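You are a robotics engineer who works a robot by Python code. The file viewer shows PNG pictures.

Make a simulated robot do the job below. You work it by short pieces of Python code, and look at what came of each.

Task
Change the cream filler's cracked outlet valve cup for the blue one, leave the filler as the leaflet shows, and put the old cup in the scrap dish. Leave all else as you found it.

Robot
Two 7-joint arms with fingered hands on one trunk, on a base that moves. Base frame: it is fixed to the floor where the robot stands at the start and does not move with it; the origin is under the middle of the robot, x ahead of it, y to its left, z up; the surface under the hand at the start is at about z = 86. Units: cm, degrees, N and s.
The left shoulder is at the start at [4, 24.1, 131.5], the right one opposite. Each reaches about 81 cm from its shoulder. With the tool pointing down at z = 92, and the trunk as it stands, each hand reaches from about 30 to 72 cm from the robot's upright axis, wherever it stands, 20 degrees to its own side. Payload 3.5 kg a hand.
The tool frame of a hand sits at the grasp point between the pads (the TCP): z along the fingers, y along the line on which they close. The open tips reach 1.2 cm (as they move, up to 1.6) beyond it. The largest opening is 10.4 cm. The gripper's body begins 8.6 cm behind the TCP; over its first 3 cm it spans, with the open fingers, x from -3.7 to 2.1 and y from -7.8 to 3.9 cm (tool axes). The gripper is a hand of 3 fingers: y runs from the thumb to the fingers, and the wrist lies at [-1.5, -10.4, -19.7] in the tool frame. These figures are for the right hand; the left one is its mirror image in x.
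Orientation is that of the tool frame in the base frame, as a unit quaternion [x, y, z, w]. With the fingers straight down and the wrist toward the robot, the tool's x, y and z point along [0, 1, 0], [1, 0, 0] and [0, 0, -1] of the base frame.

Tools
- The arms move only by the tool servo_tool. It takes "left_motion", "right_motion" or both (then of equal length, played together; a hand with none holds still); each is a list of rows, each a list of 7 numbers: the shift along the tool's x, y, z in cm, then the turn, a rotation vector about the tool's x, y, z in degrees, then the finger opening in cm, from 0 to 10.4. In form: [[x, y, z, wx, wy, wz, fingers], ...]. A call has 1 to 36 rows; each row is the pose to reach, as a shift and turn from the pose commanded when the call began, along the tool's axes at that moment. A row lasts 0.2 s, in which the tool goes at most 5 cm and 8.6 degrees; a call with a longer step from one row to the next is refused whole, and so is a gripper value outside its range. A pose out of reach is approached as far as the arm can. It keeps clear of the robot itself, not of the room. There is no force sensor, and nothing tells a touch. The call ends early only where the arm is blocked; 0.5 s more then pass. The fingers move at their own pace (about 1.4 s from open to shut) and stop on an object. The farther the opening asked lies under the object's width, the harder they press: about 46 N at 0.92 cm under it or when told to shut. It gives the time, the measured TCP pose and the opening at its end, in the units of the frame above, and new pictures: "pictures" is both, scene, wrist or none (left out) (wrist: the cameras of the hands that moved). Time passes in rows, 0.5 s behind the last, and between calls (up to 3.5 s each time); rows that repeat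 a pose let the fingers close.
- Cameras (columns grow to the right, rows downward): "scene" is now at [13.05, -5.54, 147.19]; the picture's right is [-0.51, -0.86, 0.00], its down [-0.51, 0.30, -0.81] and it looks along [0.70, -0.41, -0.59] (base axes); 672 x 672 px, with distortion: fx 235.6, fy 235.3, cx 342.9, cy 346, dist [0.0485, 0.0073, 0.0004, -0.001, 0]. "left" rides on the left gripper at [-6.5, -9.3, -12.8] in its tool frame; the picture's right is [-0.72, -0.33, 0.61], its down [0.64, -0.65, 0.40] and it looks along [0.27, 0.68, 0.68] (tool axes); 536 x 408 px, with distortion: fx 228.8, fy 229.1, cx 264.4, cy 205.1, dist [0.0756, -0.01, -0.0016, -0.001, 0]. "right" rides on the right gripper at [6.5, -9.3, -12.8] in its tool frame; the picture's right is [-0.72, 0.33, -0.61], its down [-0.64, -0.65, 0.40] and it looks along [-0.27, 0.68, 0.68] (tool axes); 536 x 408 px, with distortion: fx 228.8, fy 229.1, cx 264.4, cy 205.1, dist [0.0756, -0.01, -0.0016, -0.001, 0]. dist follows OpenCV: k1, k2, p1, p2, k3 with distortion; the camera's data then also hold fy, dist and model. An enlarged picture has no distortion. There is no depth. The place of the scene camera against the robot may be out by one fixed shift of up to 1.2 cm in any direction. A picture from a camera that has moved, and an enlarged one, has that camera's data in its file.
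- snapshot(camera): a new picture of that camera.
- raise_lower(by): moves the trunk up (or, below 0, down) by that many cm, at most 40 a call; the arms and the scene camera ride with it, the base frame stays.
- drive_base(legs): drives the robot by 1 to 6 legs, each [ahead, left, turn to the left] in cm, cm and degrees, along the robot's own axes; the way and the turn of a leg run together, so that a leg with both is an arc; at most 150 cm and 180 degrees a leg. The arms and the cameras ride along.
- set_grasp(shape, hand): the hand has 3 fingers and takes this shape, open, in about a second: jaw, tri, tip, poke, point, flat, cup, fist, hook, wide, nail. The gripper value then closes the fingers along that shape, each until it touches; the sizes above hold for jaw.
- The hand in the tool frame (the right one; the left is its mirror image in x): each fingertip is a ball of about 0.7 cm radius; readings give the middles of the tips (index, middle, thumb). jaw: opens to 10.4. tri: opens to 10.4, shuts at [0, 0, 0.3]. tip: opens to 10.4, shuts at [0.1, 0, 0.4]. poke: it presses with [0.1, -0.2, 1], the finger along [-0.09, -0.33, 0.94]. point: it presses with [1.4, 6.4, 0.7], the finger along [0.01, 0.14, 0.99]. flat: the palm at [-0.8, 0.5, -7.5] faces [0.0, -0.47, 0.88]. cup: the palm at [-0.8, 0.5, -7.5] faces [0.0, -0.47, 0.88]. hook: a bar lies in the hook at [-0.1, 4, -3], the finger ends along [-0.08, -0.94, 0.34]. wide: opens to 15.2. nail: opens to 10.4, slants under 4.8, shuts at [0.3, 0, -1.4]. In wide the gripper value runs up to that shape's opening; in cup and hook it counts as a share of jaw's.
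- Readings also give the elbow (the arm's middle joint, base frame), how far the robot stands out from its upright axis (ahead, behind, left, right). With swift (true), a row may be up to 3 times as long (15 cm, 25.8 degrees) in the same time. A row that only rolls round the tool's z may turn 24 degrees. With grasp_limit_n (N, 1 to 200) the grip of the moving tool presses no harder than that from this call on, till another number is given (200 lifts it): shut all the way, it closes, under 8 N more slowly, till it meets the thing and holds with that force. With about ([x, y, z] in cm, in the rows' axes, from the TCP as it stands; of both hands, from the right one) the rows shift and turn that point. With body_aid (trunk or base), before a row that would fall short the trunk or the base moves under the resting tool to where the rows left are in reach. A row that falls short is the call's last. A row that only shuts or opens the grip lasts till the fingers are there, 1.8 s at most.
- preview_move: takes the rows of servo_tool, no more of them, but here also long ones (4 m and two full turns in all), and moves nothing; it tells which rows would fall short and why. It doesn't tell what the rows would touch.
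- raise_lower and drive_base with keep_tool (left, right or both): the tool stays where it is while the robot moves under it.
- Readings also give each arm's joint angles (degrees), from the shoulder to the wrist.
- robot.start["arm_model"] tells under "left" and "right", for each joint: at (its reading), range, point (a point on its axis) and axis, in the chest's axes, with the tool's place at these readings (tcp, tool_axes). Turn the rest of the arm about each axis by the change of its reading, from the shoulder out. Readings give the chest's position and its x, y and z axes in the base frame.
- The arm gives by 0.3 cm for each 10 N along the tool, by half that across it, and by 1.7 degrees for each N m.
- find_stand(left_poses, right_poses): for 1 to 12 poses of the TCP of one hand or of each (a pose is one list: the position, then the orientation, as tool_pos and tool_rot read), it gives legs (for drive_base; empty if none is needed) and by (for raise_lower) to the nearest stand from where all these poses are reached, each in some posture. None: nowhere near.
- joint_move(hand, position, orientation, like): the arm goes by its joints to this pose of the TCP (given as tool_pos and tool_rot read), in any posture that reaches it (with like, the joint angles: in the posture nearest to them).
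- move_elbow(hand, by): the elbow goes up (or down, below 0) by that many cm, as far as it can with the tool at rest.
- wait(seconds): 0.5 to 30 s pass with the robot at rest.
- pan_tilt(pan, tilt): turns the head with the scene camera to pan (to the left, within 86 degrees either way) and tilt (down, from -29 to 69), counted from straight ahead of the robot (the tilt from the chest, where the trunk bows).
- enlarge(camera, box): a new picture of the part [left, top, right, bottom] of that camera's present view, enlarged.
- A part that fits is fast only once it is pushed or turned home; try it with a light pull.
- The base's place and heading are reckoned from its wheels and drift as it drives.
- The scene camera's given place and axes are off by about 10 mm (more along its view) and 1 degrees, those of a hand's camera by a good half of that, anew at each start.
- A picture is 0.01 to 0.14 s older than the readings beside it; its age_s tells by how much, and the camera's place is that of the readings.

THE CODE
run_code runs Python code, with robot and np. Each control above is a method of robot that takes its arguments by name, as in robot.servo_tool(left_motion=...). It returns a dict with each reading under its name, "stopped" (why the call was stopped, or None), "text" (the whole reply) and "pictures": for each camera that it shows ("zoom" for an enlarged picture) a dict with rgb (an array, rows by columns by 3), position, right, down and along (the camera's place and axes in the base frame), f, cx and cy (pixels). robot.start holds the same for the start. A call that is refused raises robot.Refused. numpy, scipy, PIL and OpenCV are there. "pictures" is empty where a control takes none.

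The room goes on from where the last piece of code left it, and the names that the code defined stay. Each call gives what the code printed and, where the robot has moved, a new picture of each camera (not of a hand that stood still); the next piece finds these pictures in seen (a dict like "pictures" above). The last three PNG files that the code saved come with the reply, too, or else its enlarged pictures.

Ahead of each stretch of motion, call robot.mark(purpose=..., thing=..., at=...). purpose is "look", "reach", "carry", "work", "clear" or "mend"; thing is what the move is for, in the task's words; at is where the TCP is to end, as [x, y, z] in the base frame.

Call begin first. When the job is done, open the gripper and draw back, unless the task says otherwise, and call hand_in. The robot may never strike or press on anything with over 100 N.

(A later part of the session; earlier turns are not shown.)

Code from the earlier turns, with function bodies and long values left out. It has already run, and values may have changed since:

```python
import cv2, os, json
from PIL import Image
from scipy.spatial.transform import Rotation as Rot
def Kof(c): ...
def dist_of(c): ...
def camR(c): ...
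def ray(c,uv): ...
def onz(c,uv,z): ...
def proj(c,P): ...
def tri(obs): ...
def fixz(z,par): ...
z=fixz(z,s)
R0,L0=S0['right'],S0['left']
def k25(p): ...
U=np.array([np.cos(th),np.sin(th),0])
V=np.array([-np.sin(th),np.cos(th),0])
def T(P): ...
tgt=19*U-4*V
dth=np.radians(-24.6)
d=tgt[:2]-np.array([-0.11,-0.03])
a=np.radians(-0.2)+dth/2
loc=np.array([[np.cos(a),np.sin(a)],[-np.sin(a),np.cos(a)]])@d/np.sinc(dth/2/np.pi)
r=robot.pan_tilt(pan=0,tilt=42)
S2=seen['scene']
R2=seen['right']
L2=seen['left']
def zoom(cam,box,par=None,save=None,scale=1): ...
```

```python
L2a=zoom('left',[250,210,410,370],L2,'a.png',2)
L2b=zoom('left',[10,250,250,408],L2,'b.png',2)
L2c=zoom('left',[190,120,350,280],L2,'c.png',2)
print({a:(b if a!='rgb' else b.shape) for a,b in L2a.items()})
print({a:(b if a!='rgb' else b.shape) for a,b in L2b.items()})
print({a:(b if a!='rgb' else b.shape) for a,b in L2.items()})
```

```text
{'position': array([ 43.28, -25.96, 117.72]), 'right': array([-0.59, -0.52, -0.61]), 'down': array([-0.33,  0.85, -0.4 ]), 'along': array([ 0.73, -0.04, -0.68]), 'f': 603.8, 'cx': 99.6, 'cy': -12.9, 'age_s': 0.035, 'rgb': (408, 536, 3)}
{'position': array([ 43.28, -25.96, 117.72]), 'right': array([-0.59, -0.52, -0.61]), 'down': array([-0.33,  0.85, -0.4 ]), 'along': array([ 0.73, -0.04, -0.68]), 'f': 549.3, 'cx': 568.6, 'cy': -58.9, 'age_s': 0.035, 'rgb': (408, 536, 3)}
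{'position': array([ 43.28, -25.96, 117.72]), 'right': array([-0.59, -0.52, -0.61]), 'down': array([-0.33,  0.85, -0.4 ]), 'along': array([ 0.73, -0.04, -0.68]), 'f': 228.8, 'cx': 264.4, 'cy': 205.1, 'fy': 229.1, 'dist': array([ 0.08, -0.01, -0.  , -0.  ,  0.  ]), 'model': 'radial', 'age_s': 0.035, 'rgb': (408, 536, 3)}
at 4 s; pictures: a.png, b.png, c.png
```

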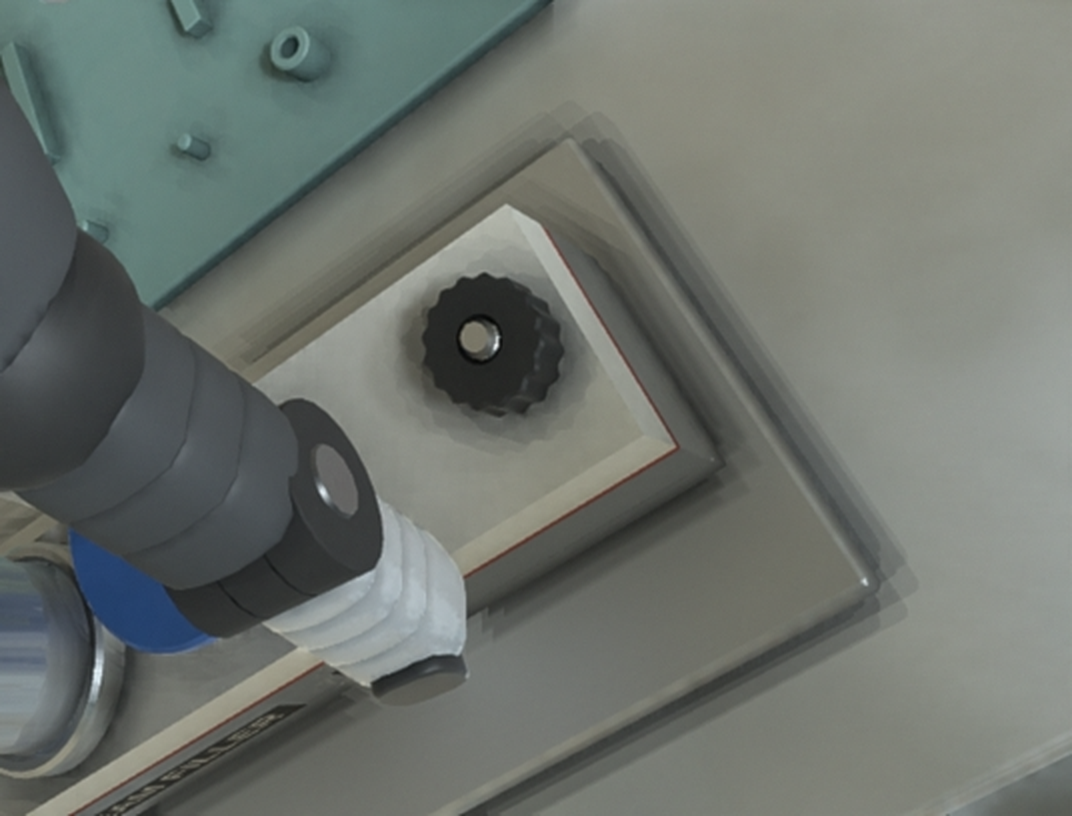

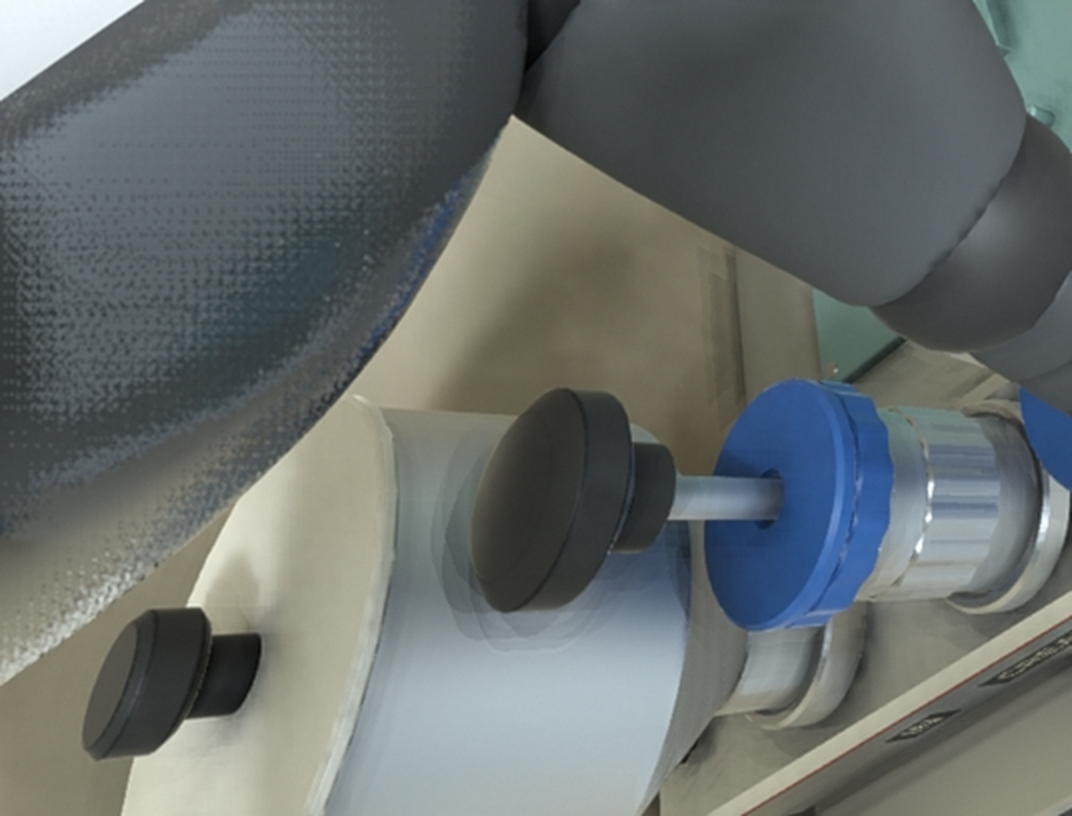

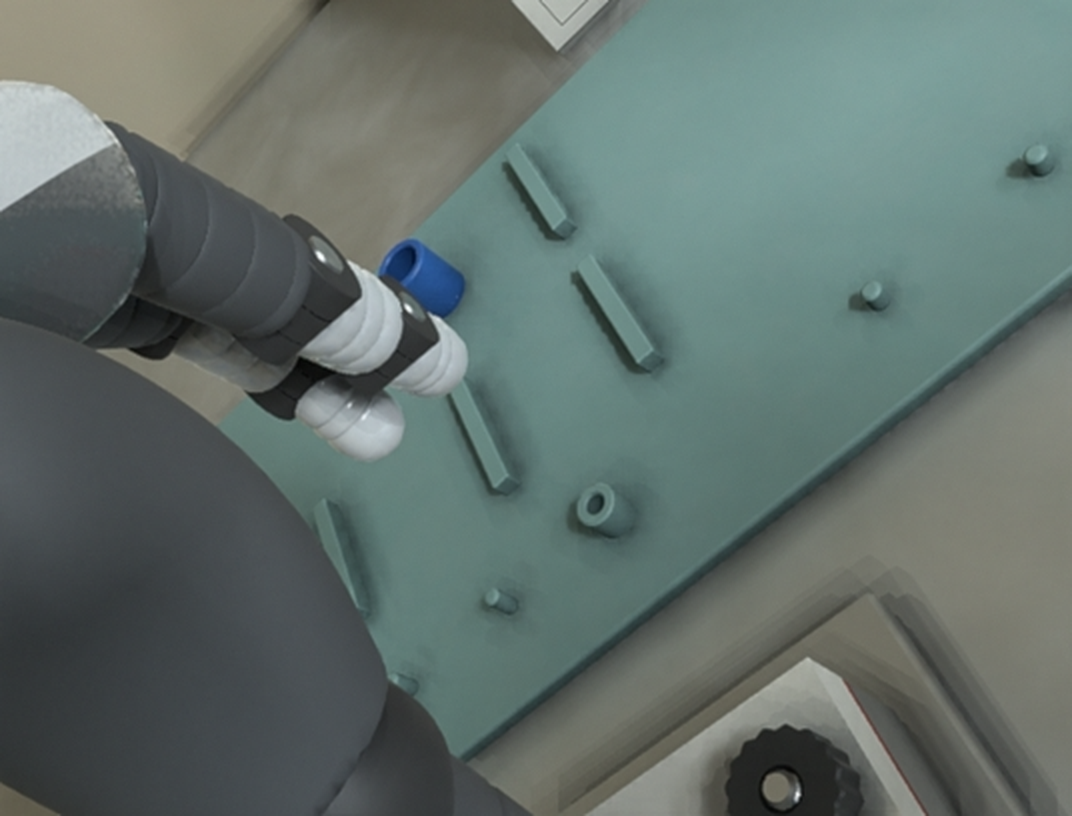

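```python
from scipy.optimize import least_squares
import pickle
# ---------- observation store and bundle adjustment ----------
OBS=[]   # (camname, stand, camdict(no rgb), feature, uv, sigma_px)
def slim(c): return {k:v for k,v in c.items() if k!='rgb'}
def unsc(p,sc): return ((p[0]+.5)/sc-.5,(p[1]+.5)/sc-.5)
def add(cam,stand,c,feats,sc=1,sig=None):
    for n,p in feats.items():
        OBS.append(dict(cam=cam,stand=stand,c=slim(c),n=n,uv=np.array(unsc(p,sc)),sig=sig or max(0.6,1.5/sc)))
CAL={k:np.zeros(6) for k in ('scene','left','right')}   # rotvec(rad), shift(cm) in camera axes
STD={0:np.zeros(3),1:np.zeros(3)}   # correction of a stand: dx,dy,dheading(rad)
PTS={}
CUR=1
def corr(cam,c,stand=None,cal=None,std=None):
    cal=CAL if cal is None else cal; std=STD if std is None else std
    stand=CUR if stand is None else stand
    R=camR(c); u_,_,vt=np.linalg.svd(R); R=u_@vt
    p=np.array(c['position'])+R@cal[cam][3:]; R=R@Rot.from_rotvec(cal[cam][:3]).as_matrix()
    dx,dy,dh=std[stand]; Q=Rot.from_rotvec([0,0,dh]).as_matrix()
    p=Q@p+[dx,dy,0]; R=Q@R
    o=dict(c); o.update(position=p,right=R[:,0],down=R[:,1],along=R[:,2]); return o
def normuv(c,uv):
    return cv2.undistortPointsIter(np.array([[uv]],float),Kof(c),dist_of(c),None,None,(3,100,1e-9))[0,0]
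zc2=zoom('scene',[290,335,495,430],S2)
add('scene',1,zc2,dict(N1=(320,633),N2=(430,634),pegB=(549,629),pinM=(620,521),ringM=(745,521),ringH=(833,421),pegR=(937,615),rivBR=(880,390),rivFR=(1029,686),cup=(105,406),leafBL=(269,362),leafBR=(884,366),plateBR=(185,775),baseFR=(203,1020)),1.6)
add('left',1,L2c,dict(N1=(873,292),N2=(1037,156),ringP=(596,505),pinS=(494,597),cup=(402,262),leafBL=(558,50),studR=(778,789),plateBR=(808,658),baseBR=(870,594)),2)
add('left',1,L2a,dict(ringP=(289,48),pinS=(185,143),studR=(475,339),plateBR=(507,204),plateFR=(640,437),baseBR=(567,139),baseFR=(866,583)),2)
add('left',1,L2,dict(pegB=(410,115),pinM=(406,67),ringM=(456,20)),1,sig=1)
add('right',1,R2,dict(N1=(5,123),N2=(52,156),pegB=(97,187),pinM=(165,184),ringM=(198,210),ringH=(242,207),pegR=(215,265),rivFR=(218,301),leafBL=(123,70)),1,sig=1)
add('scene',0,z,dict(studR=(541,349),nozz=(417,282),studL=(100,378),baseFR=(590,484),cup=(485,134),ringP=(509,264),pinS=(446,272),pinS2=(382,277),N1=(644,261),leafBL=(590,107),plateBR=(566,330)),1)
add('right',0,R0,dict(studR=(404,509),nozz=(381,322),baseFR=(286,628),cup=(643,397),ringP=(528,457),pinS=(495,409),pinS2=(465,358),N1=(589,578),N2=(626,641),ringM=(795,794),ringH=(877,812),pegR=(817,958),leafBR=(918,822)),2.5,sig=1)
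add('left',0,L0,dict(studR=(1158,36),nozz=(932,14),studL=(650,348),baseFR=(1297,201),ringP=(1020,52)),2.5,sig=1)
FIXED={}  # features with prior: name -> (pos, sigma3)
def BA(verbose=True,free_stands=None,ref=1):
    names=sorted({o['n'] for o in OBS if sum(q['n']==o['n'] for q in OBS)>1 or o['n'] in FIXED})
    obs=[o for o in OBS if o['n'] in names or 'P' in o]
    for o in obs:
        if 'xy' not in o:
            o['xy']=normuv(o['c'],o['uv']); u_,_,vt=np.linalg.svd(camR(o['c'])); o['R']=u_@vt
    for n in names:
        if n not in PTS: PTS[n]=FIXED[n][0] if n in FIXED else tri([(corr(o['cam'],o['c'],o['stand']),o['uv']) for o in obs if o['n']==n])[0]
    cams=list(CAL); st=[k for k in STD if k!=ref]
    x0=np.concatenate([CAL[c] for c in cams]+[STD[k] for k in st]+[PTS[n] for n in names])
    ni={n:i for i,n in enumerate(names)}
    ci=np.array([cams.index(o['cam']) for o in obs]); si=np.array([st.index(o['stand']) if (o['stand'] in st and 'P' not in o) else len(st) for o in obs])
    pi=np.array([ni.get(o['n'],0) for o in obs]); known=np.array(['P' in o for o in obs]); PK=np.array([o.get('P',np.zeros(3)) for o in obs])
    Rs=np.array([o['R'] for o in obs]); ps=np.array([o['c']['position'] for o in obs]); xy=np.array([o['xy'] for o in obs])
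    w=np.array([1/np.hypot(o['sig']/o['c']['f'],o.get('ang',0.0008)) for o in obs])
    def res(x,split=False):
        cal=x[:18].reshape(3,6); sd=np.vstack([x[18:18+3*len(st)].reshape(-1,3),np.zeros(3)]); P=x[18+3*len(st):].reshape(-1,3)
        Pw=np.where(known[:,None],PK,P[pi]); s_=sd[si]
        d=Pw-np.c_[s_[:,:2],np.zeros(len(obs))]; cs,sn=np.cos(s_[:,2]),np.sin(s_[:,2])
        d=np.c_[cs*d[:,0]+sn*d[:,1],-sn*d[:,0]+cs*d[:,1],d[:,2]]
        q=np.einsum('nij,ni->nj',Rs,d-ps)-cal[ci,3:]
        q=np.einsum('nij,ni->nj',Rot.from_rotvec(cal[:,:3]).as_matrix()[ci],q)
        e=(q[:,:2]/q[:,2:]-xy)*w[:,None]
        if split: return e
        pr=[cal[0,:3]/0.017,cal[0,3:]/1.0,cal[1:,:3].ravel()/0.01,cal[1:,3:].ravel()/0.5,(sd[:-1]/[1.5,1.5,0.02]).ravel()]
        for n,(p,sg) in FIXED.items():
            if n in ni: pr.append((P[ni[n]]-p)/sg)
        return np.concatenate([e.ravel()]+pr)
    sol=least_squares(res,x0,loss='soft_l1',f_scale=2.0,x_scale='jac')
    x=sol.x
    for i,c in enumerate(cams): CAL[c]=x[6*i:6*i+6]
    for i,k in enumerate(st): STD[k]=x[18+3*i:21+3*i]
    for i,n in enumerate(names): PTS[n]=x[18+3*len(st)+3*i:21+3*len(st)+3*i]
    sd=np.sqrt(np.diag(np.linalg.pinv(sol.jac.T@sol.jac)))
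    e=res(x,True)
    if verbose:
        for i,c in enumerate(cams): print(c,'rot',np.degrees(CAL[c][:3]),'shift',CAL[c][3:],'sd',np.degrees(sd[6*i:6*i+3]),sd[6*i+3:6*i+6])
        for k in st: print('stand',k,STD[k][:2],np.degrees(STD[k][2]))
        for i,n in enumerate(names):
            if not n.startswith('_'): print(f'{n:9s}',W(PTS[n]),sd[18+3*len(st)+3*i:21+3*len(st)+3*i])
        print('rms',np.sqrt((e**2).mean()),[(o['cam'],o['stand'],o['n'],np.round(ee,1).tolist()) for o,ee in zip(obs,e) if np.abs(ee).max()>3])
# work frame: robot's present frame
H1=np.radians(-24.5); O1=np.array([15.2,-11.55,0]); RW=Rot.from_rotvec([0,0,H1]).as_matrix()
def W(P): return (np.array(P,float)-O1)@RW
def B(p): return np.array(p,float)@RW.T+O1
BA()
```

```text
scene rot [0.04 0.13 0.  ] shift [ 0.19 -0.07  0.16] sd [0.03 0.02 0.01] [0. 0. 0.]
left rot [-0.11  0.01  0.4 ] shift [-0.  0. -0.] sd [0.03 0.02 0.01] [0. 0. 0.]
right rot [ 0.14 -0.01  0.07] shift [-0.01 -0.12 -0.03] sd [0.01 0.01 0.  ] [0. 0. 0.]
stand 0 [-0.05  0.02] 0.01586811134970157
N1        [55.84 -2.34 87.02] [0. 0. 0.]
N2        [55.39 -8.45 87.71] [0. 0. 0.]
baseBR    [ 31.53  -1.47 117.72] [0. 0. 0.]
baseFR    [35.67  3.54 87.49] [0. 0. 0.]
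cup       [73.45 11.28 88.02] [0. 0. 0.]
leafBL    [80.07  0.67 85.45] [0. 0. 0.]
leafBR    [ 74.59 -39.87  89.27] [0. 0. 0.]
nozz      [ 42.13  13.42 101.23] [0. 0. 0.]
pegB      [ 55.12 -14.85  87.97] [0. 0. 0.]
pegR      [ 55.49 -36.14  88.48] [0. 0. 0.]
pinM      [ 62.97 -20.51  87.75] [0. 0. 0.]
pinS      [58.06 14.74 85.36] [0. 0. 0.]
pinS2     [59.38 20.32 83.96] [0. 0. 0.]
plateBR   [45.37  4.71 91.  ] [0. 0. 0.]
ringH     [ 68.62 -34.32  90.11] [0. 0. 0.]
ringM     [ 62.47 -27.72  88.34] [0. 0. 0.]
ringP     [55.68  8.54 88.51] [0. 0. 0.]
rivFR     [ 51.57 -39.94  87.47] [0. 0. 0.]
studL     [39.89 33.53 96.52] [0. 0. 0.]
studR     [41.8   6.03 94.18] [0. 0. 0.]
rms 2.1992406153197543 [('scene', 1, 'N2', [1.8, -3.7]), ('scene', 1, 'cup', [2.6, -5.4]), ('scene', 1, 'plateBR', [-0.8, -7.0]), ('scene', 1, 'baseFR', [-0.5, -7.8]), ('left', 1, 'N1', [-0.3, 5.3]), ('left', 1, 'cup', [-0.1, 3.9]), ('left', 1, 'leafBL', [-0.8, 8.1]), ('left', 1, 'baseBR', [4.0, -7.2]), ('left', 1, 'baseBR', [5.9, -7.4]), ('left', 1, 'baseFR', [0.6, 3.8]), ('scene', 0, 'nozz', [1.9, -4.5]), ('left', 0, 'nozz', [0.4, 3.1]), ('left', 0, 'baseFR', [2.0, 3.0])]
at 4 s; pictures: 018_zoom.png
```

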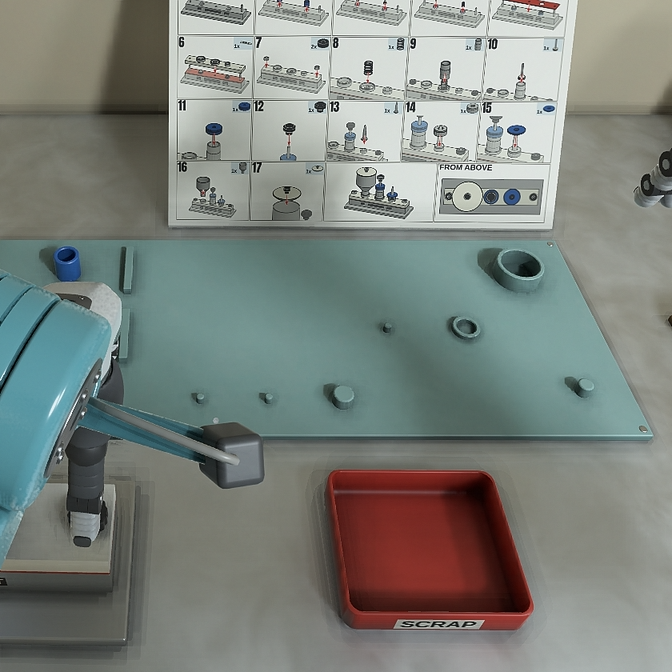

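```python
OBS[:]=[o for o in OBS if o['n']!='baseBR']
PTS.clear()
for k in CAL: CAL[k]=np.zeros(6)
STD[0]=np.zeros(3)
BA()
```

```text
scene rot [-0.51  0.39  0.6 ] shift [ 0.12 -0.71  0.79] sd [0.34 0.39 0.26] [0.44 0.47 0.34]
left rot [-0.5  -0.05  0.57] shift [0.18 0.19 0.03] sd [0.38 0.36 0.28] [0.33 0.31 0.34]
right rot [ 0.32 -0.26 -0.16] shift [ 0.16 -0.02 -0.19] sd [0.4  0.39 0.28] [0.4  0.33 0.38]
stand 0 [-0.47  0.09] 0.20593860606614903
N1        [55.4  -2.3  87.19] [0.6  0.39 0.57]
N2        [55.17 -8.31 87.37] [0.57 0.41 0.56]
baseFR    [35.48  3.66 87.12] [0.38 0.27 0.55]
cup       [71.71 10.87 88.94] [0.96 0.46 0.7 ]
leafBL    [78.85  0.44 86.05] [0.96 0.54 0.65]
leafBR    [ 75.94 -41.09  87.56] [1.2  1.79 1.53]
nozz      [ 41.78  13.49 100.93] [0.48 0.32 0.45]
pegB      [ 55.04 -14.79  87.8 ] [0.55 0.45 0.57]
pegR      [ 55.59 -36.34  88.02] [0.54 0.72 0.72]
pinM      [ 63.07 -20.54  87.23] [0.64 0.56 0.61]
pinS      [55.72 13.9  87.49] [0.74 0.37 0.68]
pinS2     [56.33 19.18 86.91] [0.96 0.41 0.89]
plateBR   [44.33  4.5  92.27] [0.5  0.31 0.6 ]
ringH     [ 68.5  -34.35  90.  ] [0.74 0.84 0.78]
ringM     [ 62.87 -27.95  87.44] [0.62 0.64 0.61]
ringP     [55.49  8.79 88.  ] [0.65 0.36 0.57]
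rivFR     [ 51.67 -40.15  86.94] [0.5  0.81 0.89]
studL     [42.9  35.37 93.25] [1.12 0.48 0.97]
studR     [41.53  6.23 93.87] [0.45 0.29 0.49]
rms 0.40120063832743214 []
at 4 s; pictures: none, as the robot has not moved
```

```python
ST=r  # last reading
def toolT(rd,hand):
    return np.array(rd[hand+'_tool_pos'],float),Rot.from_quat(rd[hand+'_tool_rot']).as_matrix()
def tips(rd,hand):
    p,R=toolT(rd,hand); return np.array(rd[hand+'_fingertips'])@R.T+p
def up(c,sc):
    return np.array(Image.fromarray(c['rgb']).resize((int(c['rgb'].shape[1]*sc),int(c['rgb'].shape[0]*sc)),Image.LANCZOS))
def ball(im,c,P,rad,sc,col=(255,0,0)):
    d=P-c['position'];L=np.linalg.norm(d);d=d/L
    a=np.cross(d,[0,0,1.]);a/=np.linalg.norm(a);b=np.cross(d,a)
    t=np.linspace(0,2*np.pi,40)
    poly(im,c,P+rad*(np.outer(np.cos(t),a)+np.outer(np.sin(t),b)),sc,col)
def poly(im,c,P,sc,col=(255,0,0),closed=False):
    uv=(np.atleast_2d(proj(c,P))+.5)*sc-.5
    cv2.polylines(im,[np.round(np.clip(uv,-1e4,1e4)*16).astype(np.int32)],closed,col,1,cv2.LINE_AA,4)
def zat(cam,par,P,half=None,stand=None):
    uv=proj(corr(cam,par,stand),P)
    if cam=='scene': hx=hy=half or 56
    else: hy=half or 34; hx=hy*536/408
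    Hh,Ww=par['rgb'].shape[:2]
    cx=min(max(uv[0],hx),Ww-hx);cy=min(max(uv[1],hy),Hh-hy)
    return zoom(cam,[round(cx-hx),round(cy-hy),round(cx+hx),round(cy+hy)],par)
ims=[]
for cam,par,hand in (('left',L2,'left'),('right',R2,'right')):
    tp=tips(ST,hand)
    for P in (tp[:2].mean(0),tp[2]):
        zz=zat(cam,par,P); im=up(zz,1); cc=corr(cam,zz)
        for q in tp: ball(im,cc,q,0.7,1); ball(im,zz,q,0.7,1,(0,255,0))
        ims.append(im)
Image.fromarray(np.vstack([np.hstack(ims[:2]),np.hstack(ims[2:])])).save('a.png')
ims=[]
for P,hand in ((tips(ST,'right')[0],'right'),(tips(ST,'left')[2],'left')):
    zz=zat('scene',S2,P); im=up(zz,1); cc=corr('scene',zz)
    for q in tips(ST,hand): ball(im,cc,q,0.7,1); ball(im,zz,q,0.7,1,(0,255,0))
    ims.append(im)
Image.fromarray(np.hstack(ims)).save('b.png')
```

```text
at 4 s; pictures: a.png, b.png
```

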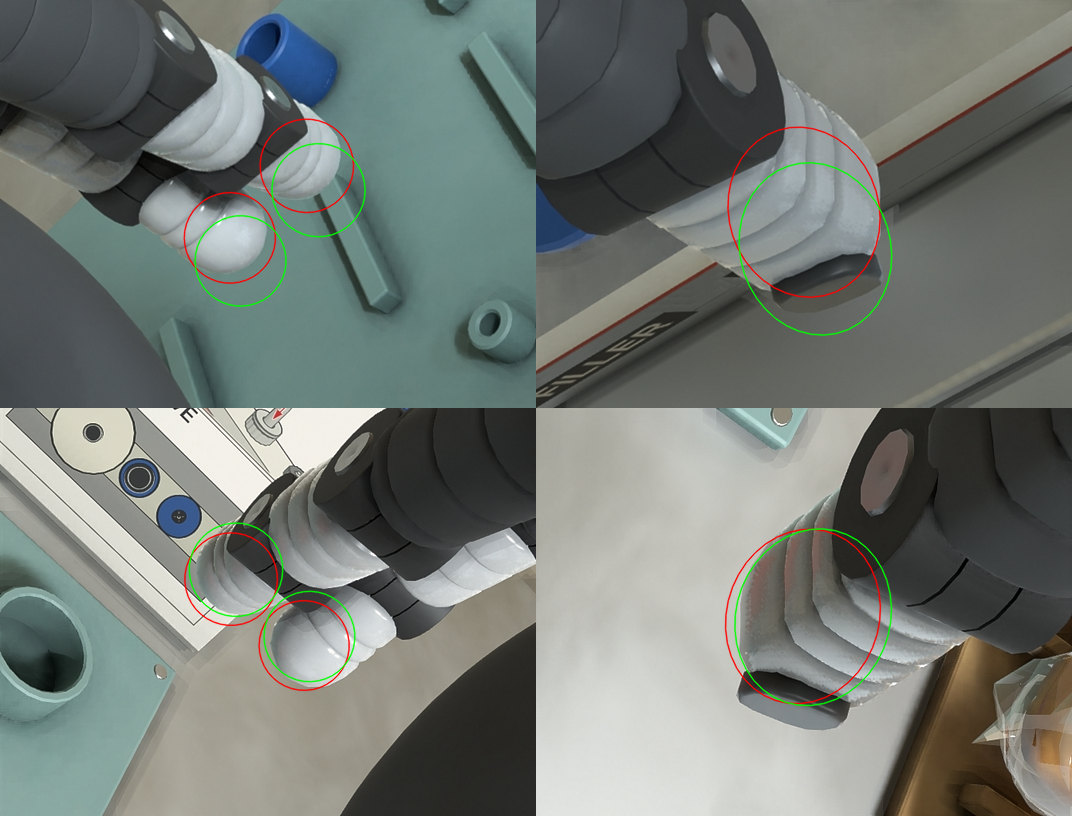

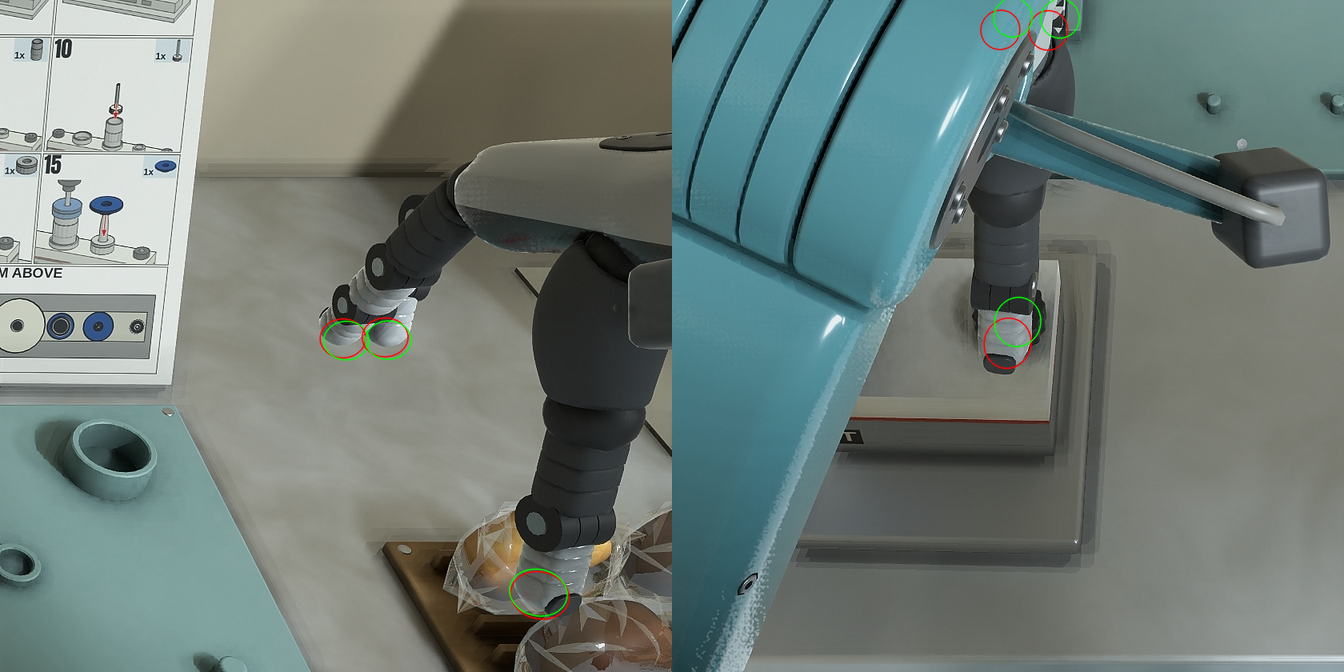

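```python
za=zoom('scene',[140,370,280,510],S2,'a.png',1.6)
zb=zoom('scene',[200,280,340,420],S2,'b.png',1.6)
zc=zoom('scene',[180,460,420,660],S2,'c.png',1.3)
```

```text
at 4 s; pictures: a.png, b.png, c.png
```

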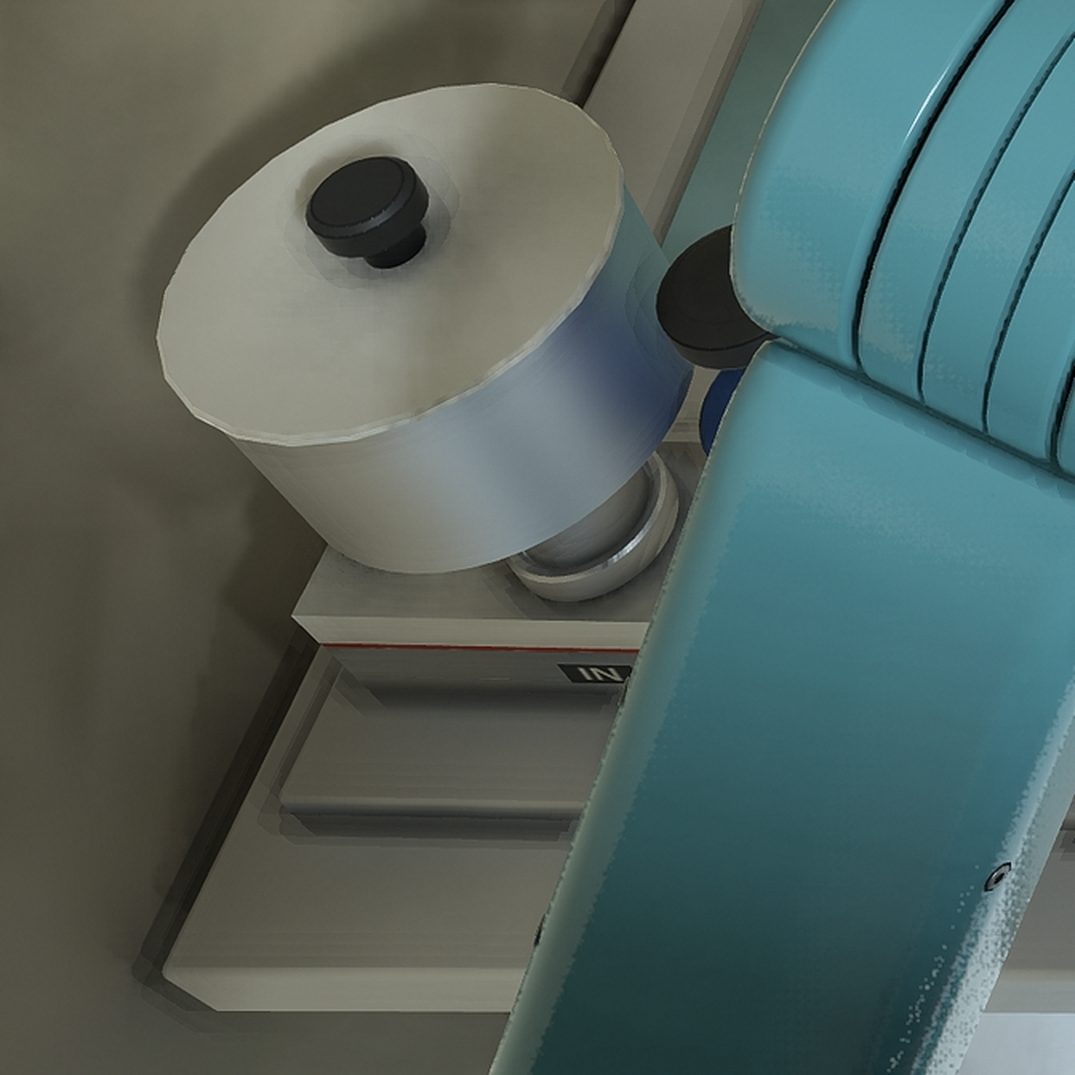

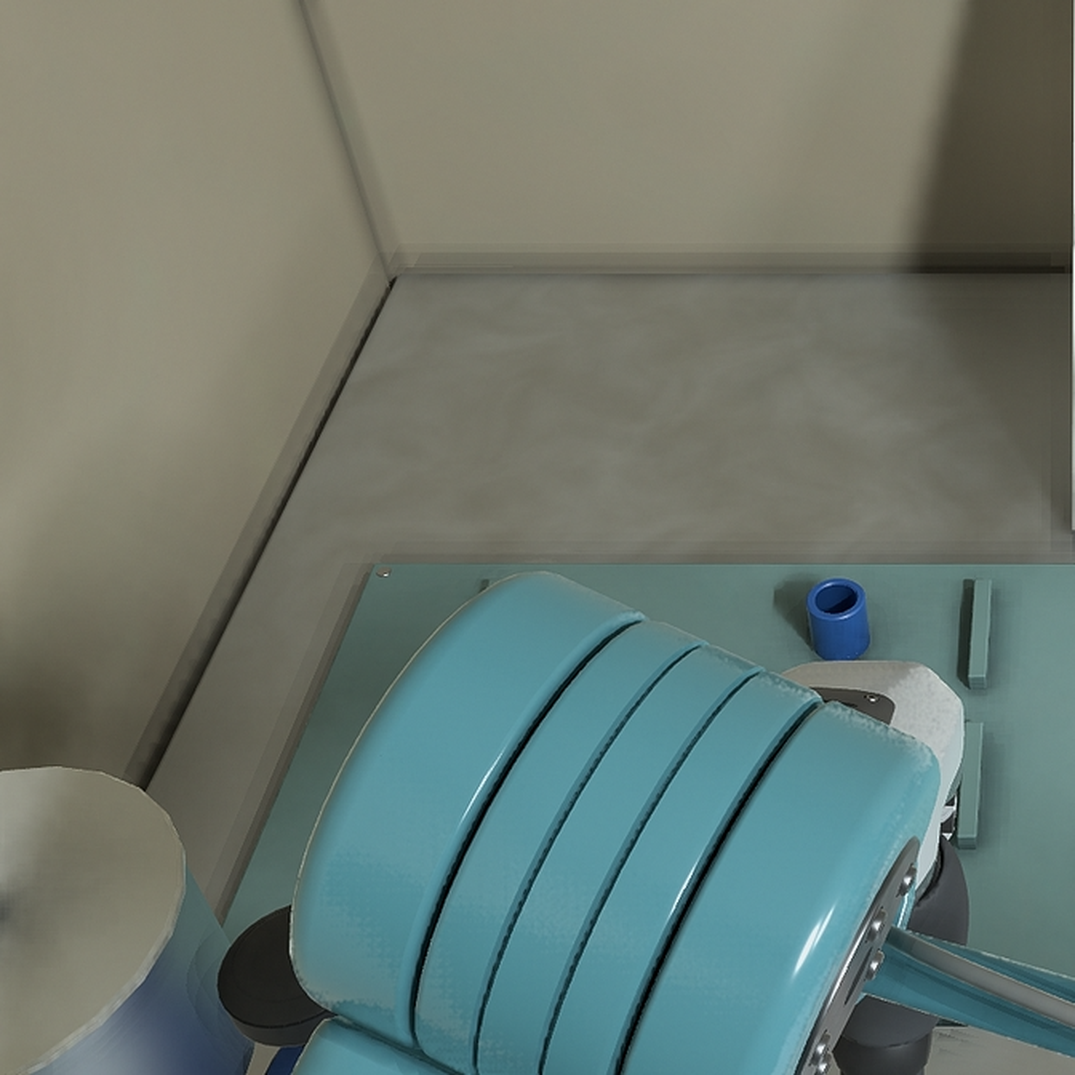

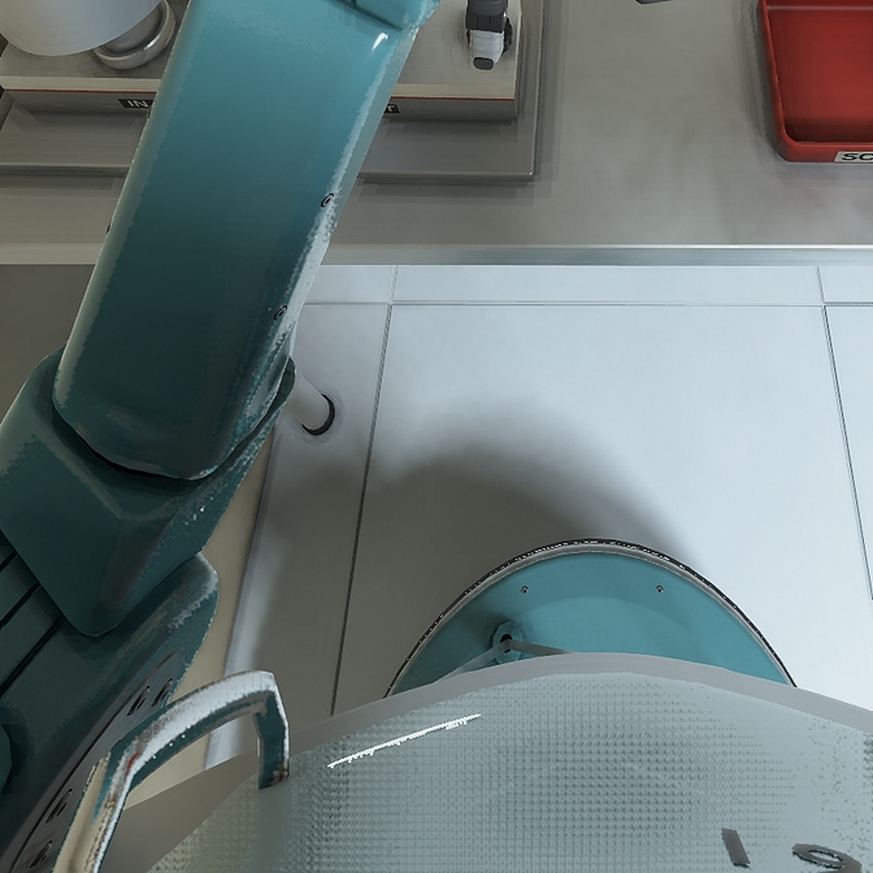

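```python
add('scene',1,za,dict(lidK=(363,191),plateFL=(292,616),baseFL=(281,801),tblFL=(163,970)),1.6)
add('scene',0,z,dict(lidK=(129,197),plateFL=(67,427),baseFL=(57,526),rivBL=(260,146),tblBL=(244,23),plateFR=(569,399)),1,sig=1.5)
add('left',0,L0,dict(lidK=(556,92),plateFL=(646,370),baseFL=(677,462),tblFL=(667,527),plateFR=(1234,73)),2.5,sig=1.2)
add('left',1,L2b,dict(lidK=(113,688)),2,sig=2)
add('scene',1,zb,dict(rivBL=(384,573),tblBL=(397,275),cup=(836,597)),1.6)
add('right',0,R0,dict(tblBL=(661,207)),2.5,sig=1.5)
# fingertips as known points
def addknown(cam,c,P,uv,sc=1,sigcm=0.12):
    L=np.linalg.norm(P-c['position'])
    OBS.append(dict(cam=cam,stand=CUR,c=slim(c),n='_tip%d'%len(OBS),P=np.array(P),uv=np.array(unsc(uv,sc)),sig=sigcm/L*c['f']))
tl,tr=tips(ST,'left'),tips(ST,'right')
zz=zat('left',L2,tl[:2].mean(0)); addknown('left',zz,tl[1],(230,237)); addknown('left',zz,tl[0],(305,162))
zz=zat('right',R2,tr[:2].mean(0)); addknown('right',zz,tr[1],(309,238)); addknown('right',zz,tr[0],(233,170))
zz=zat('left',L2,tl[2]); addknown('left',zz,tl[2],(268,218),sigcm=0.2)
zz=zat('right',R2,tr[2]); addknown('right',zz,tr[2],(280,213),sigcm=0.2)
zz=zat('scene',S2,tr[0]); addknown('scene',zz,tr[1],(387,333),sigcm=0.2)
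zz=zat('scene',S2,tl[2]); addknown('scene',zz,tl[2],(331,342),sigcm=0.2)
BA()
ca,cb,cc=[corr('scene',q) for q in (za,zb,zc)]
print('table left edge',W(onz(cb,unsc((150,790),1.6),86)),W(onz(cb,unsc((397,275),1.6),86)),W(onz(ca,unsc((163,970),1.6),86)))
print('floor/wall',W(onz(cc,unsc((268,480),1.3),0)),W(onz(cc,unsc((228,660),1.3),0)))
print('base front',W(onz(cc,unsc((597,540),1.3),25)))
for p in [(158,335),(490,84),(624,185),(300,445),(560,320),(260,165)]:
    print('lid',W(onz(ca,unsc(p,1.6),106.9)))
```

```text
scene rot [-0.42  0.67  0.68] shift [-0.16 -0.48  1.04] sd [0.23 0.26 0.12] [0.28 0.22 0.16]
left rot [-0.4   0.12  0.75] shift [0.12 0.24 0.13] sd [0.21 0.28 0.14] [0.12 0.1  0.17]
right rot [ 0.09 -0.36 -0.17] shift [ 0.14 -0.09 -0.12] sd [0.32 0.26 0.16] [0.13 0.14 0.19]
stand 0 [-0.26  0.28] 0.049238929922326924
N1        [55.35 -2.32 87.17] [0.28 0.13 0.34]
N2        [55.12 -8.31 87.32] [0.26 0.16 0.33]
baseFL    [36.6  37.74 87.18] [0.35 0.27 0.49]
baseFR    [35.5   3.72 87.11] [0.16 0.07 0.3 ]
cup       [71.33 10.67 89.13] [0.54 0.16 0.46]
leafBL    [78.66  0.3  86.07] [0.52 0.23 0.41]
leafBR    [ 75.97 -41.28  87.31] [0.99 1.62 1.43]
lidK      [ 42.31  28.5  109.11] [0.24 0.16 0.2 ]
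nozz      [ 41.88  13.54 100.86] [0.23 0.12 0.23]
pegB      [ 54.98 -14.78  87.73] [0.25 0.19 0.36]
pegR      [ 55.49 -36.33  87.9 ] [0.28 0.45 0.56]
pinM      [ 62.95 -20.55  87.19] [0.32 0.28 0.4 ]
pinS      [55.58 13.74 87.67] [0.45 0.12 0.48]
pinS2     [56.13 18.96 87.19] [0.73 0.18 0.74]
plateBR   [44.31  4.51 92.31] [0.25 0.07 0.4 ]
plateFL   [39.2  35.76 93.6 ] [0.38 0.26 0.47]
plateFR   [38.68  4.8  92.32] [0.17 0.07 0.28]
ringH     [ 68.32 -34.33  89.96] [0.46 0.58 0.63]
ringM     [ 62.71 -27.94  87.42] [0.3  0.34 0.4 ]
ringP     [55.47  8.74 88.01] [0.31 0.1  0.33]
rivBL     [75.66 32.22 86.66] [1.16 0.22 0.95]
rivFR     [ 51.64 -40.2   86.7 ] [0.27 0.56 0.72]
studL     [43.27 35.35 93.06] [1.01 0.26 0.9 ]
studR     [41.58  6.27 93.82] [0.18 0.07 0.25]
tblBL     [102.84  39.34  84.37] [1.94 0.3  1.19]
tblFL     [32.91 40.46 84.8 ] [0.54 0.46 0.9 ]
rms 0.5670192786604296 [('left', 0, 'plateFL', [-0.7, 4.9])]
table left edge [63.58 38.88 86.  ] [100.51  38.3   86.  ] [32.56 39.67 86.  ]
floor/wall [30.94 40.23  0.  ] [15.86 40.92  0.  ]
base front [23.14 -0.27 25.  ]
lid [ 39.89  33.2  106.9 ]
lid [ 47.44  28.38 106.9 ]
lid [ 44.06  23.64 106.9 ]
lid [ 36.98  28.47 106.9 ]
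lid [ 40.13  23.79 106.9 ]
lid [ 44.86  33.23 106.9 ]
at 4 s; pictures: 031_zoom.png, 032_zoom.png, 033_zoom.png
```

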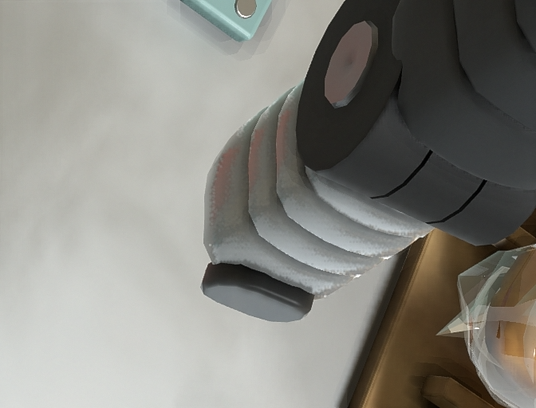

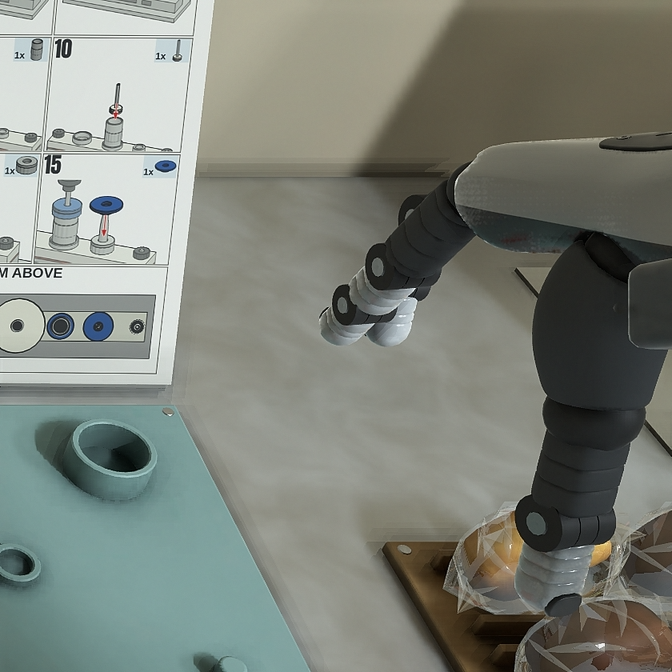

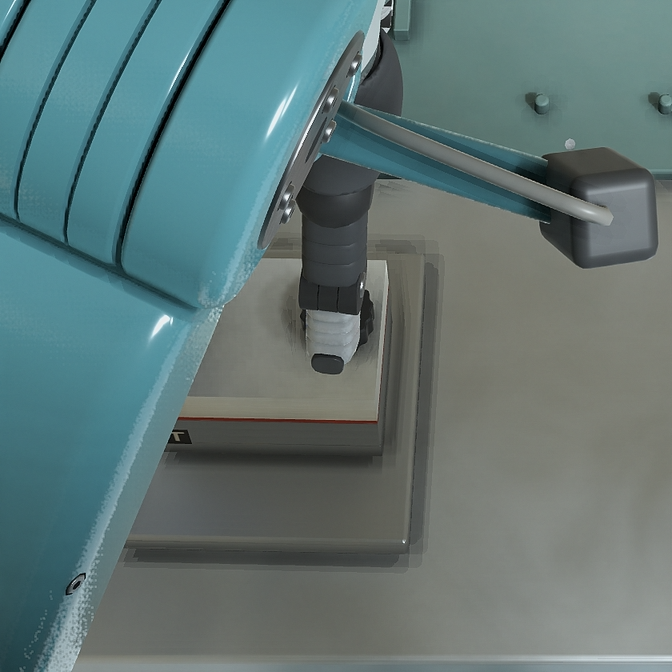

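```python
z1=corr('scene',zat('scene',S2,tr[0])); z2=corr('right',zat('right',R2,tr[:2].mean(0))); z3=corr('right',zat('right',R2,tr[2]))
p,R=toolT(ST,'right')
for n,o in dict(thumbIP=[(z1,(535,523)),(z3,(352,64))],idxDIP=[(z1,(342,305)),(z2,(258,105))],idxPIP=[(z1,(377,267)),(z2,(350,45))],nail=[(z1,(562,604)),(z3,(257,296))]).items():
    P,e=tri(o); print(n,(P-p)@R,e)
def circ(cw,rad,n=48):
    t=np.linspace(0,2*np.pi,n+1); return B(np.array(cw)+rad*np.c_[np.cos(t),np.sin(t),0*t])
def draw_rev(im,c,cw,prof,sc,col=(255,0,0)):
    for rad,zz in prof: poly(im,c,circ([cw[0],cw[1],zz],rad),sc,col)
def overlay(cam,c,items,sc,stand=None):
    im=up(c,sc); cc=corr(cam,c,stand)
    for cw,prof in items: draw_rev(im,cc,cw,prof,sc)
    return im
items=[((42.3,28.35),[(5.25,106.9),(5.0,106.6),(5.0,100.3),(1.5,96),(2.0,93.4),(2.0,92.3),(1.1,109.1)]),
       ((42.05,20.9),[(1.7,105.0),(1.7,104.2),(2.2,100.4),(2.2,99),(2.2,92.3)]),
       ((41.83,13.55),[(2.5,96),(0.25,100.9)]),((41.58,6.27),[(1.3,93.5),(1.3,92.3),(0.3,93.85)])]
Image.fromarray(overlay('scene',za,items,1.6)).save('a.png')
Image.fromarray(overlay('left',L2b,items,2)).save('b.png')
Image.fromarray(overlay('scene',z,items,1.6,0)).save('c.png')
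```

```text
thumbIP [ 1.15 -5.2  -2.25] [0.06, 0.06]
idxDIP [ 1.18  5.89 -1.04] [0.11, 0.11]
idxPIP [ 1.44  4.98 -3.49] [0.1, 0.1]
nail [ 0.08 -6.54 -0.2 ] [0.06, 0.06]
at 4 s; pictures: a.png, b.png, c.png
```

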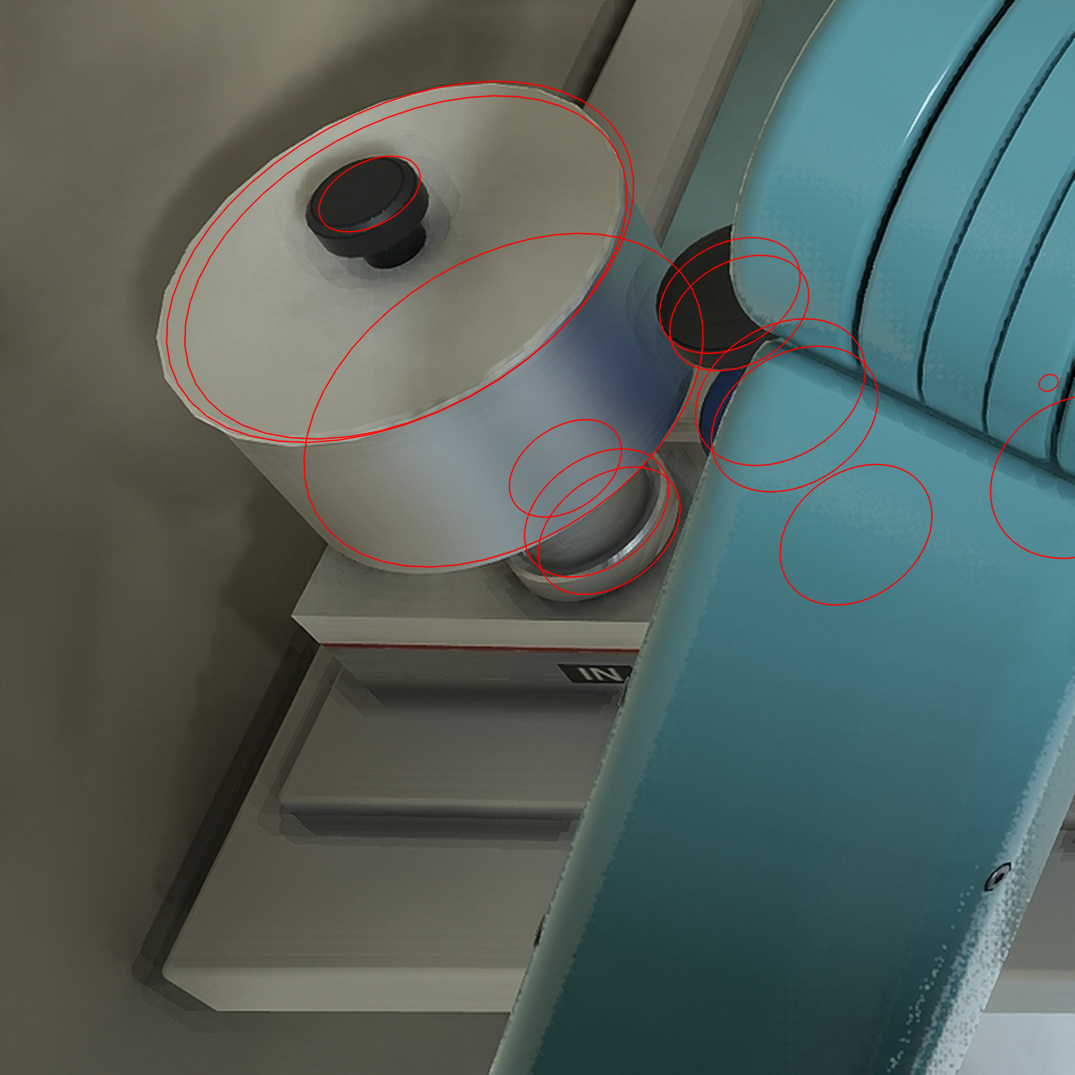

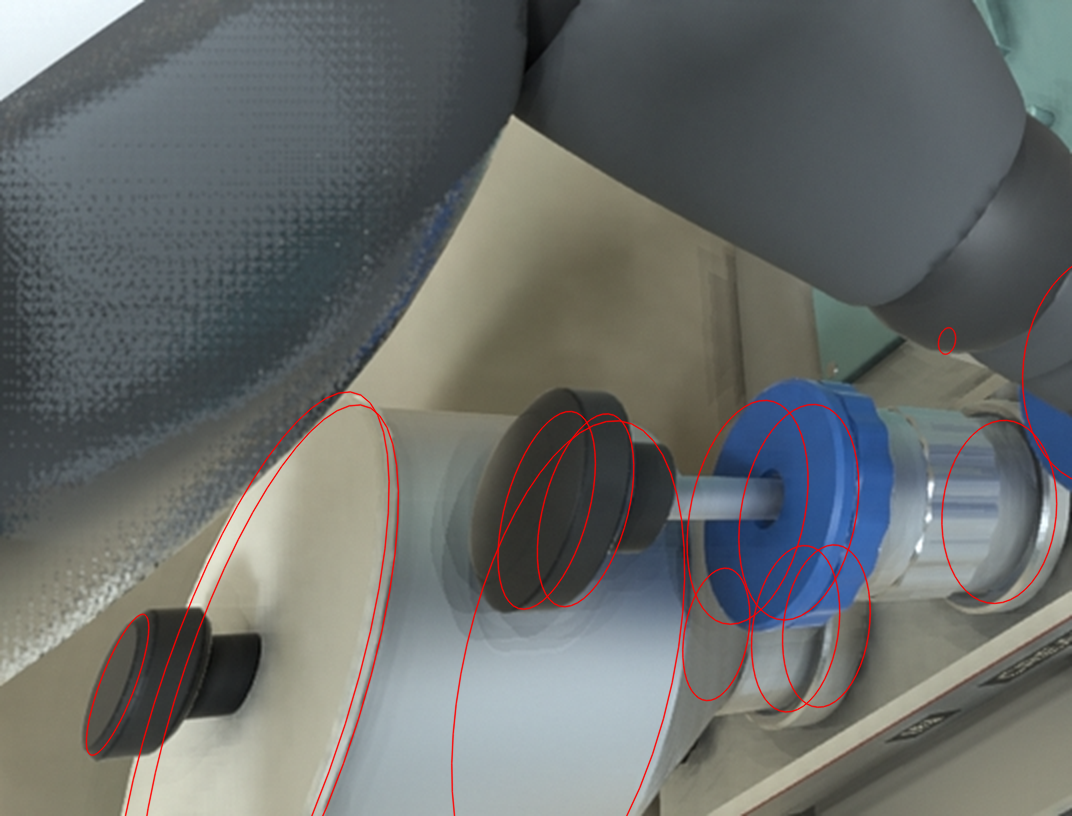

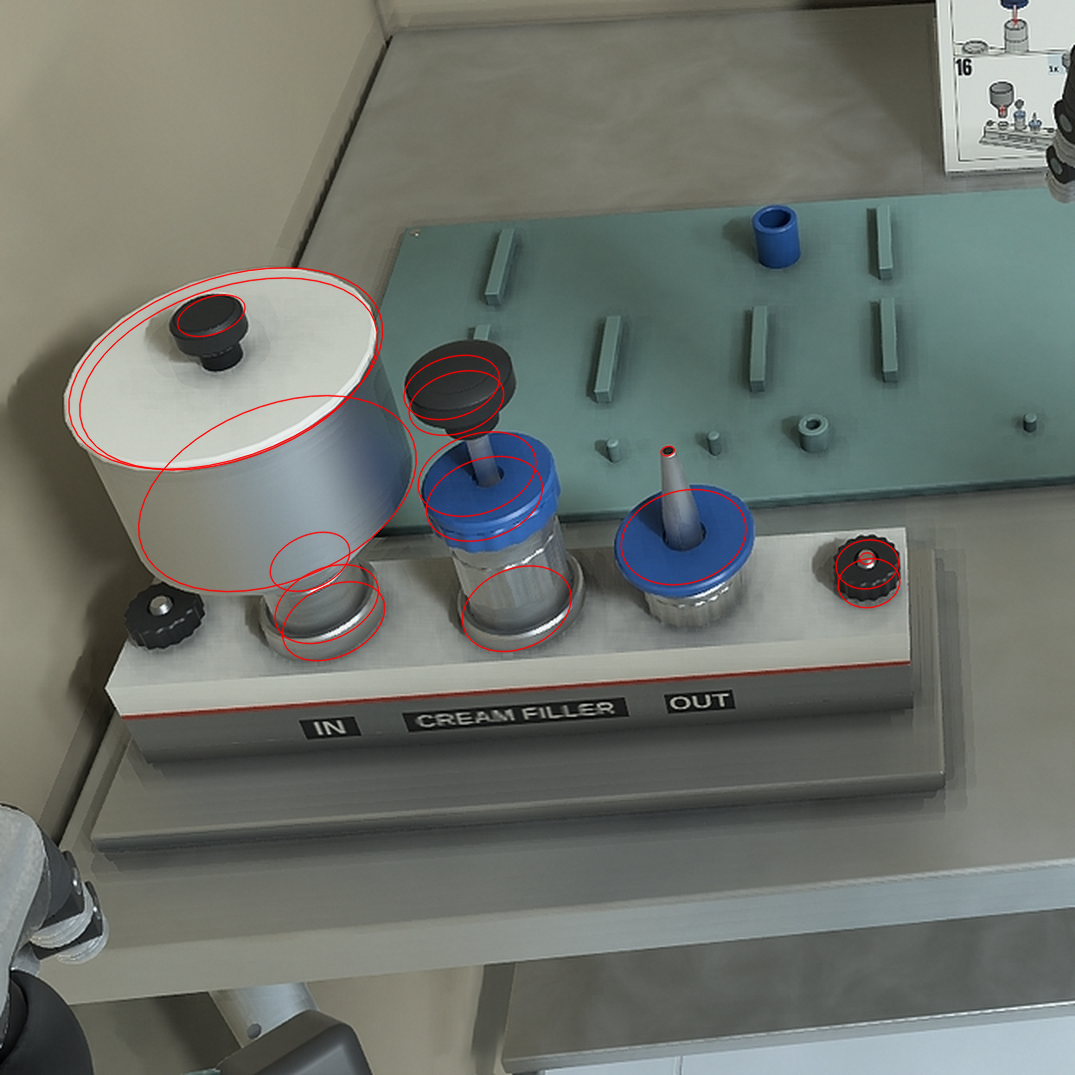

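```python
a1=zoom('scene',[438,276,464,294],S2); a2=zoom('scene',[343,294,367,310],S2); a3=zoom('scene',[366,274,392,292],S2); a4=zoom('scene',[413,275,439,293],S2)
Image.fromarray(np.vstack([np.hstack([a1['rgb'],a2['rgb']]),np.hstack([a3['rgb'],a4['rgb']])])).save('a.png')
b1=zat('scene',S2,PTS['cup'],half=14); b2=zoom('scene',[340,400,380,440],S2)
Image.fromarray(np.hstack([b1['rgb'],b2['rgb']])).save('b.png')
b3=zoom('right',[0,0,60,46],R2); b4=zat('left',L2,PTS['studR'],half=24)
Image.fromarray(np.hstack([b3['rgb'],b4['rgb']])).save('c.png')
print(b1['f'],b3['f'],b4['f'])
```

```text
4034.4 2160.4 1967.6
at 4 s; pictures: a.png, b.png, c.png
```

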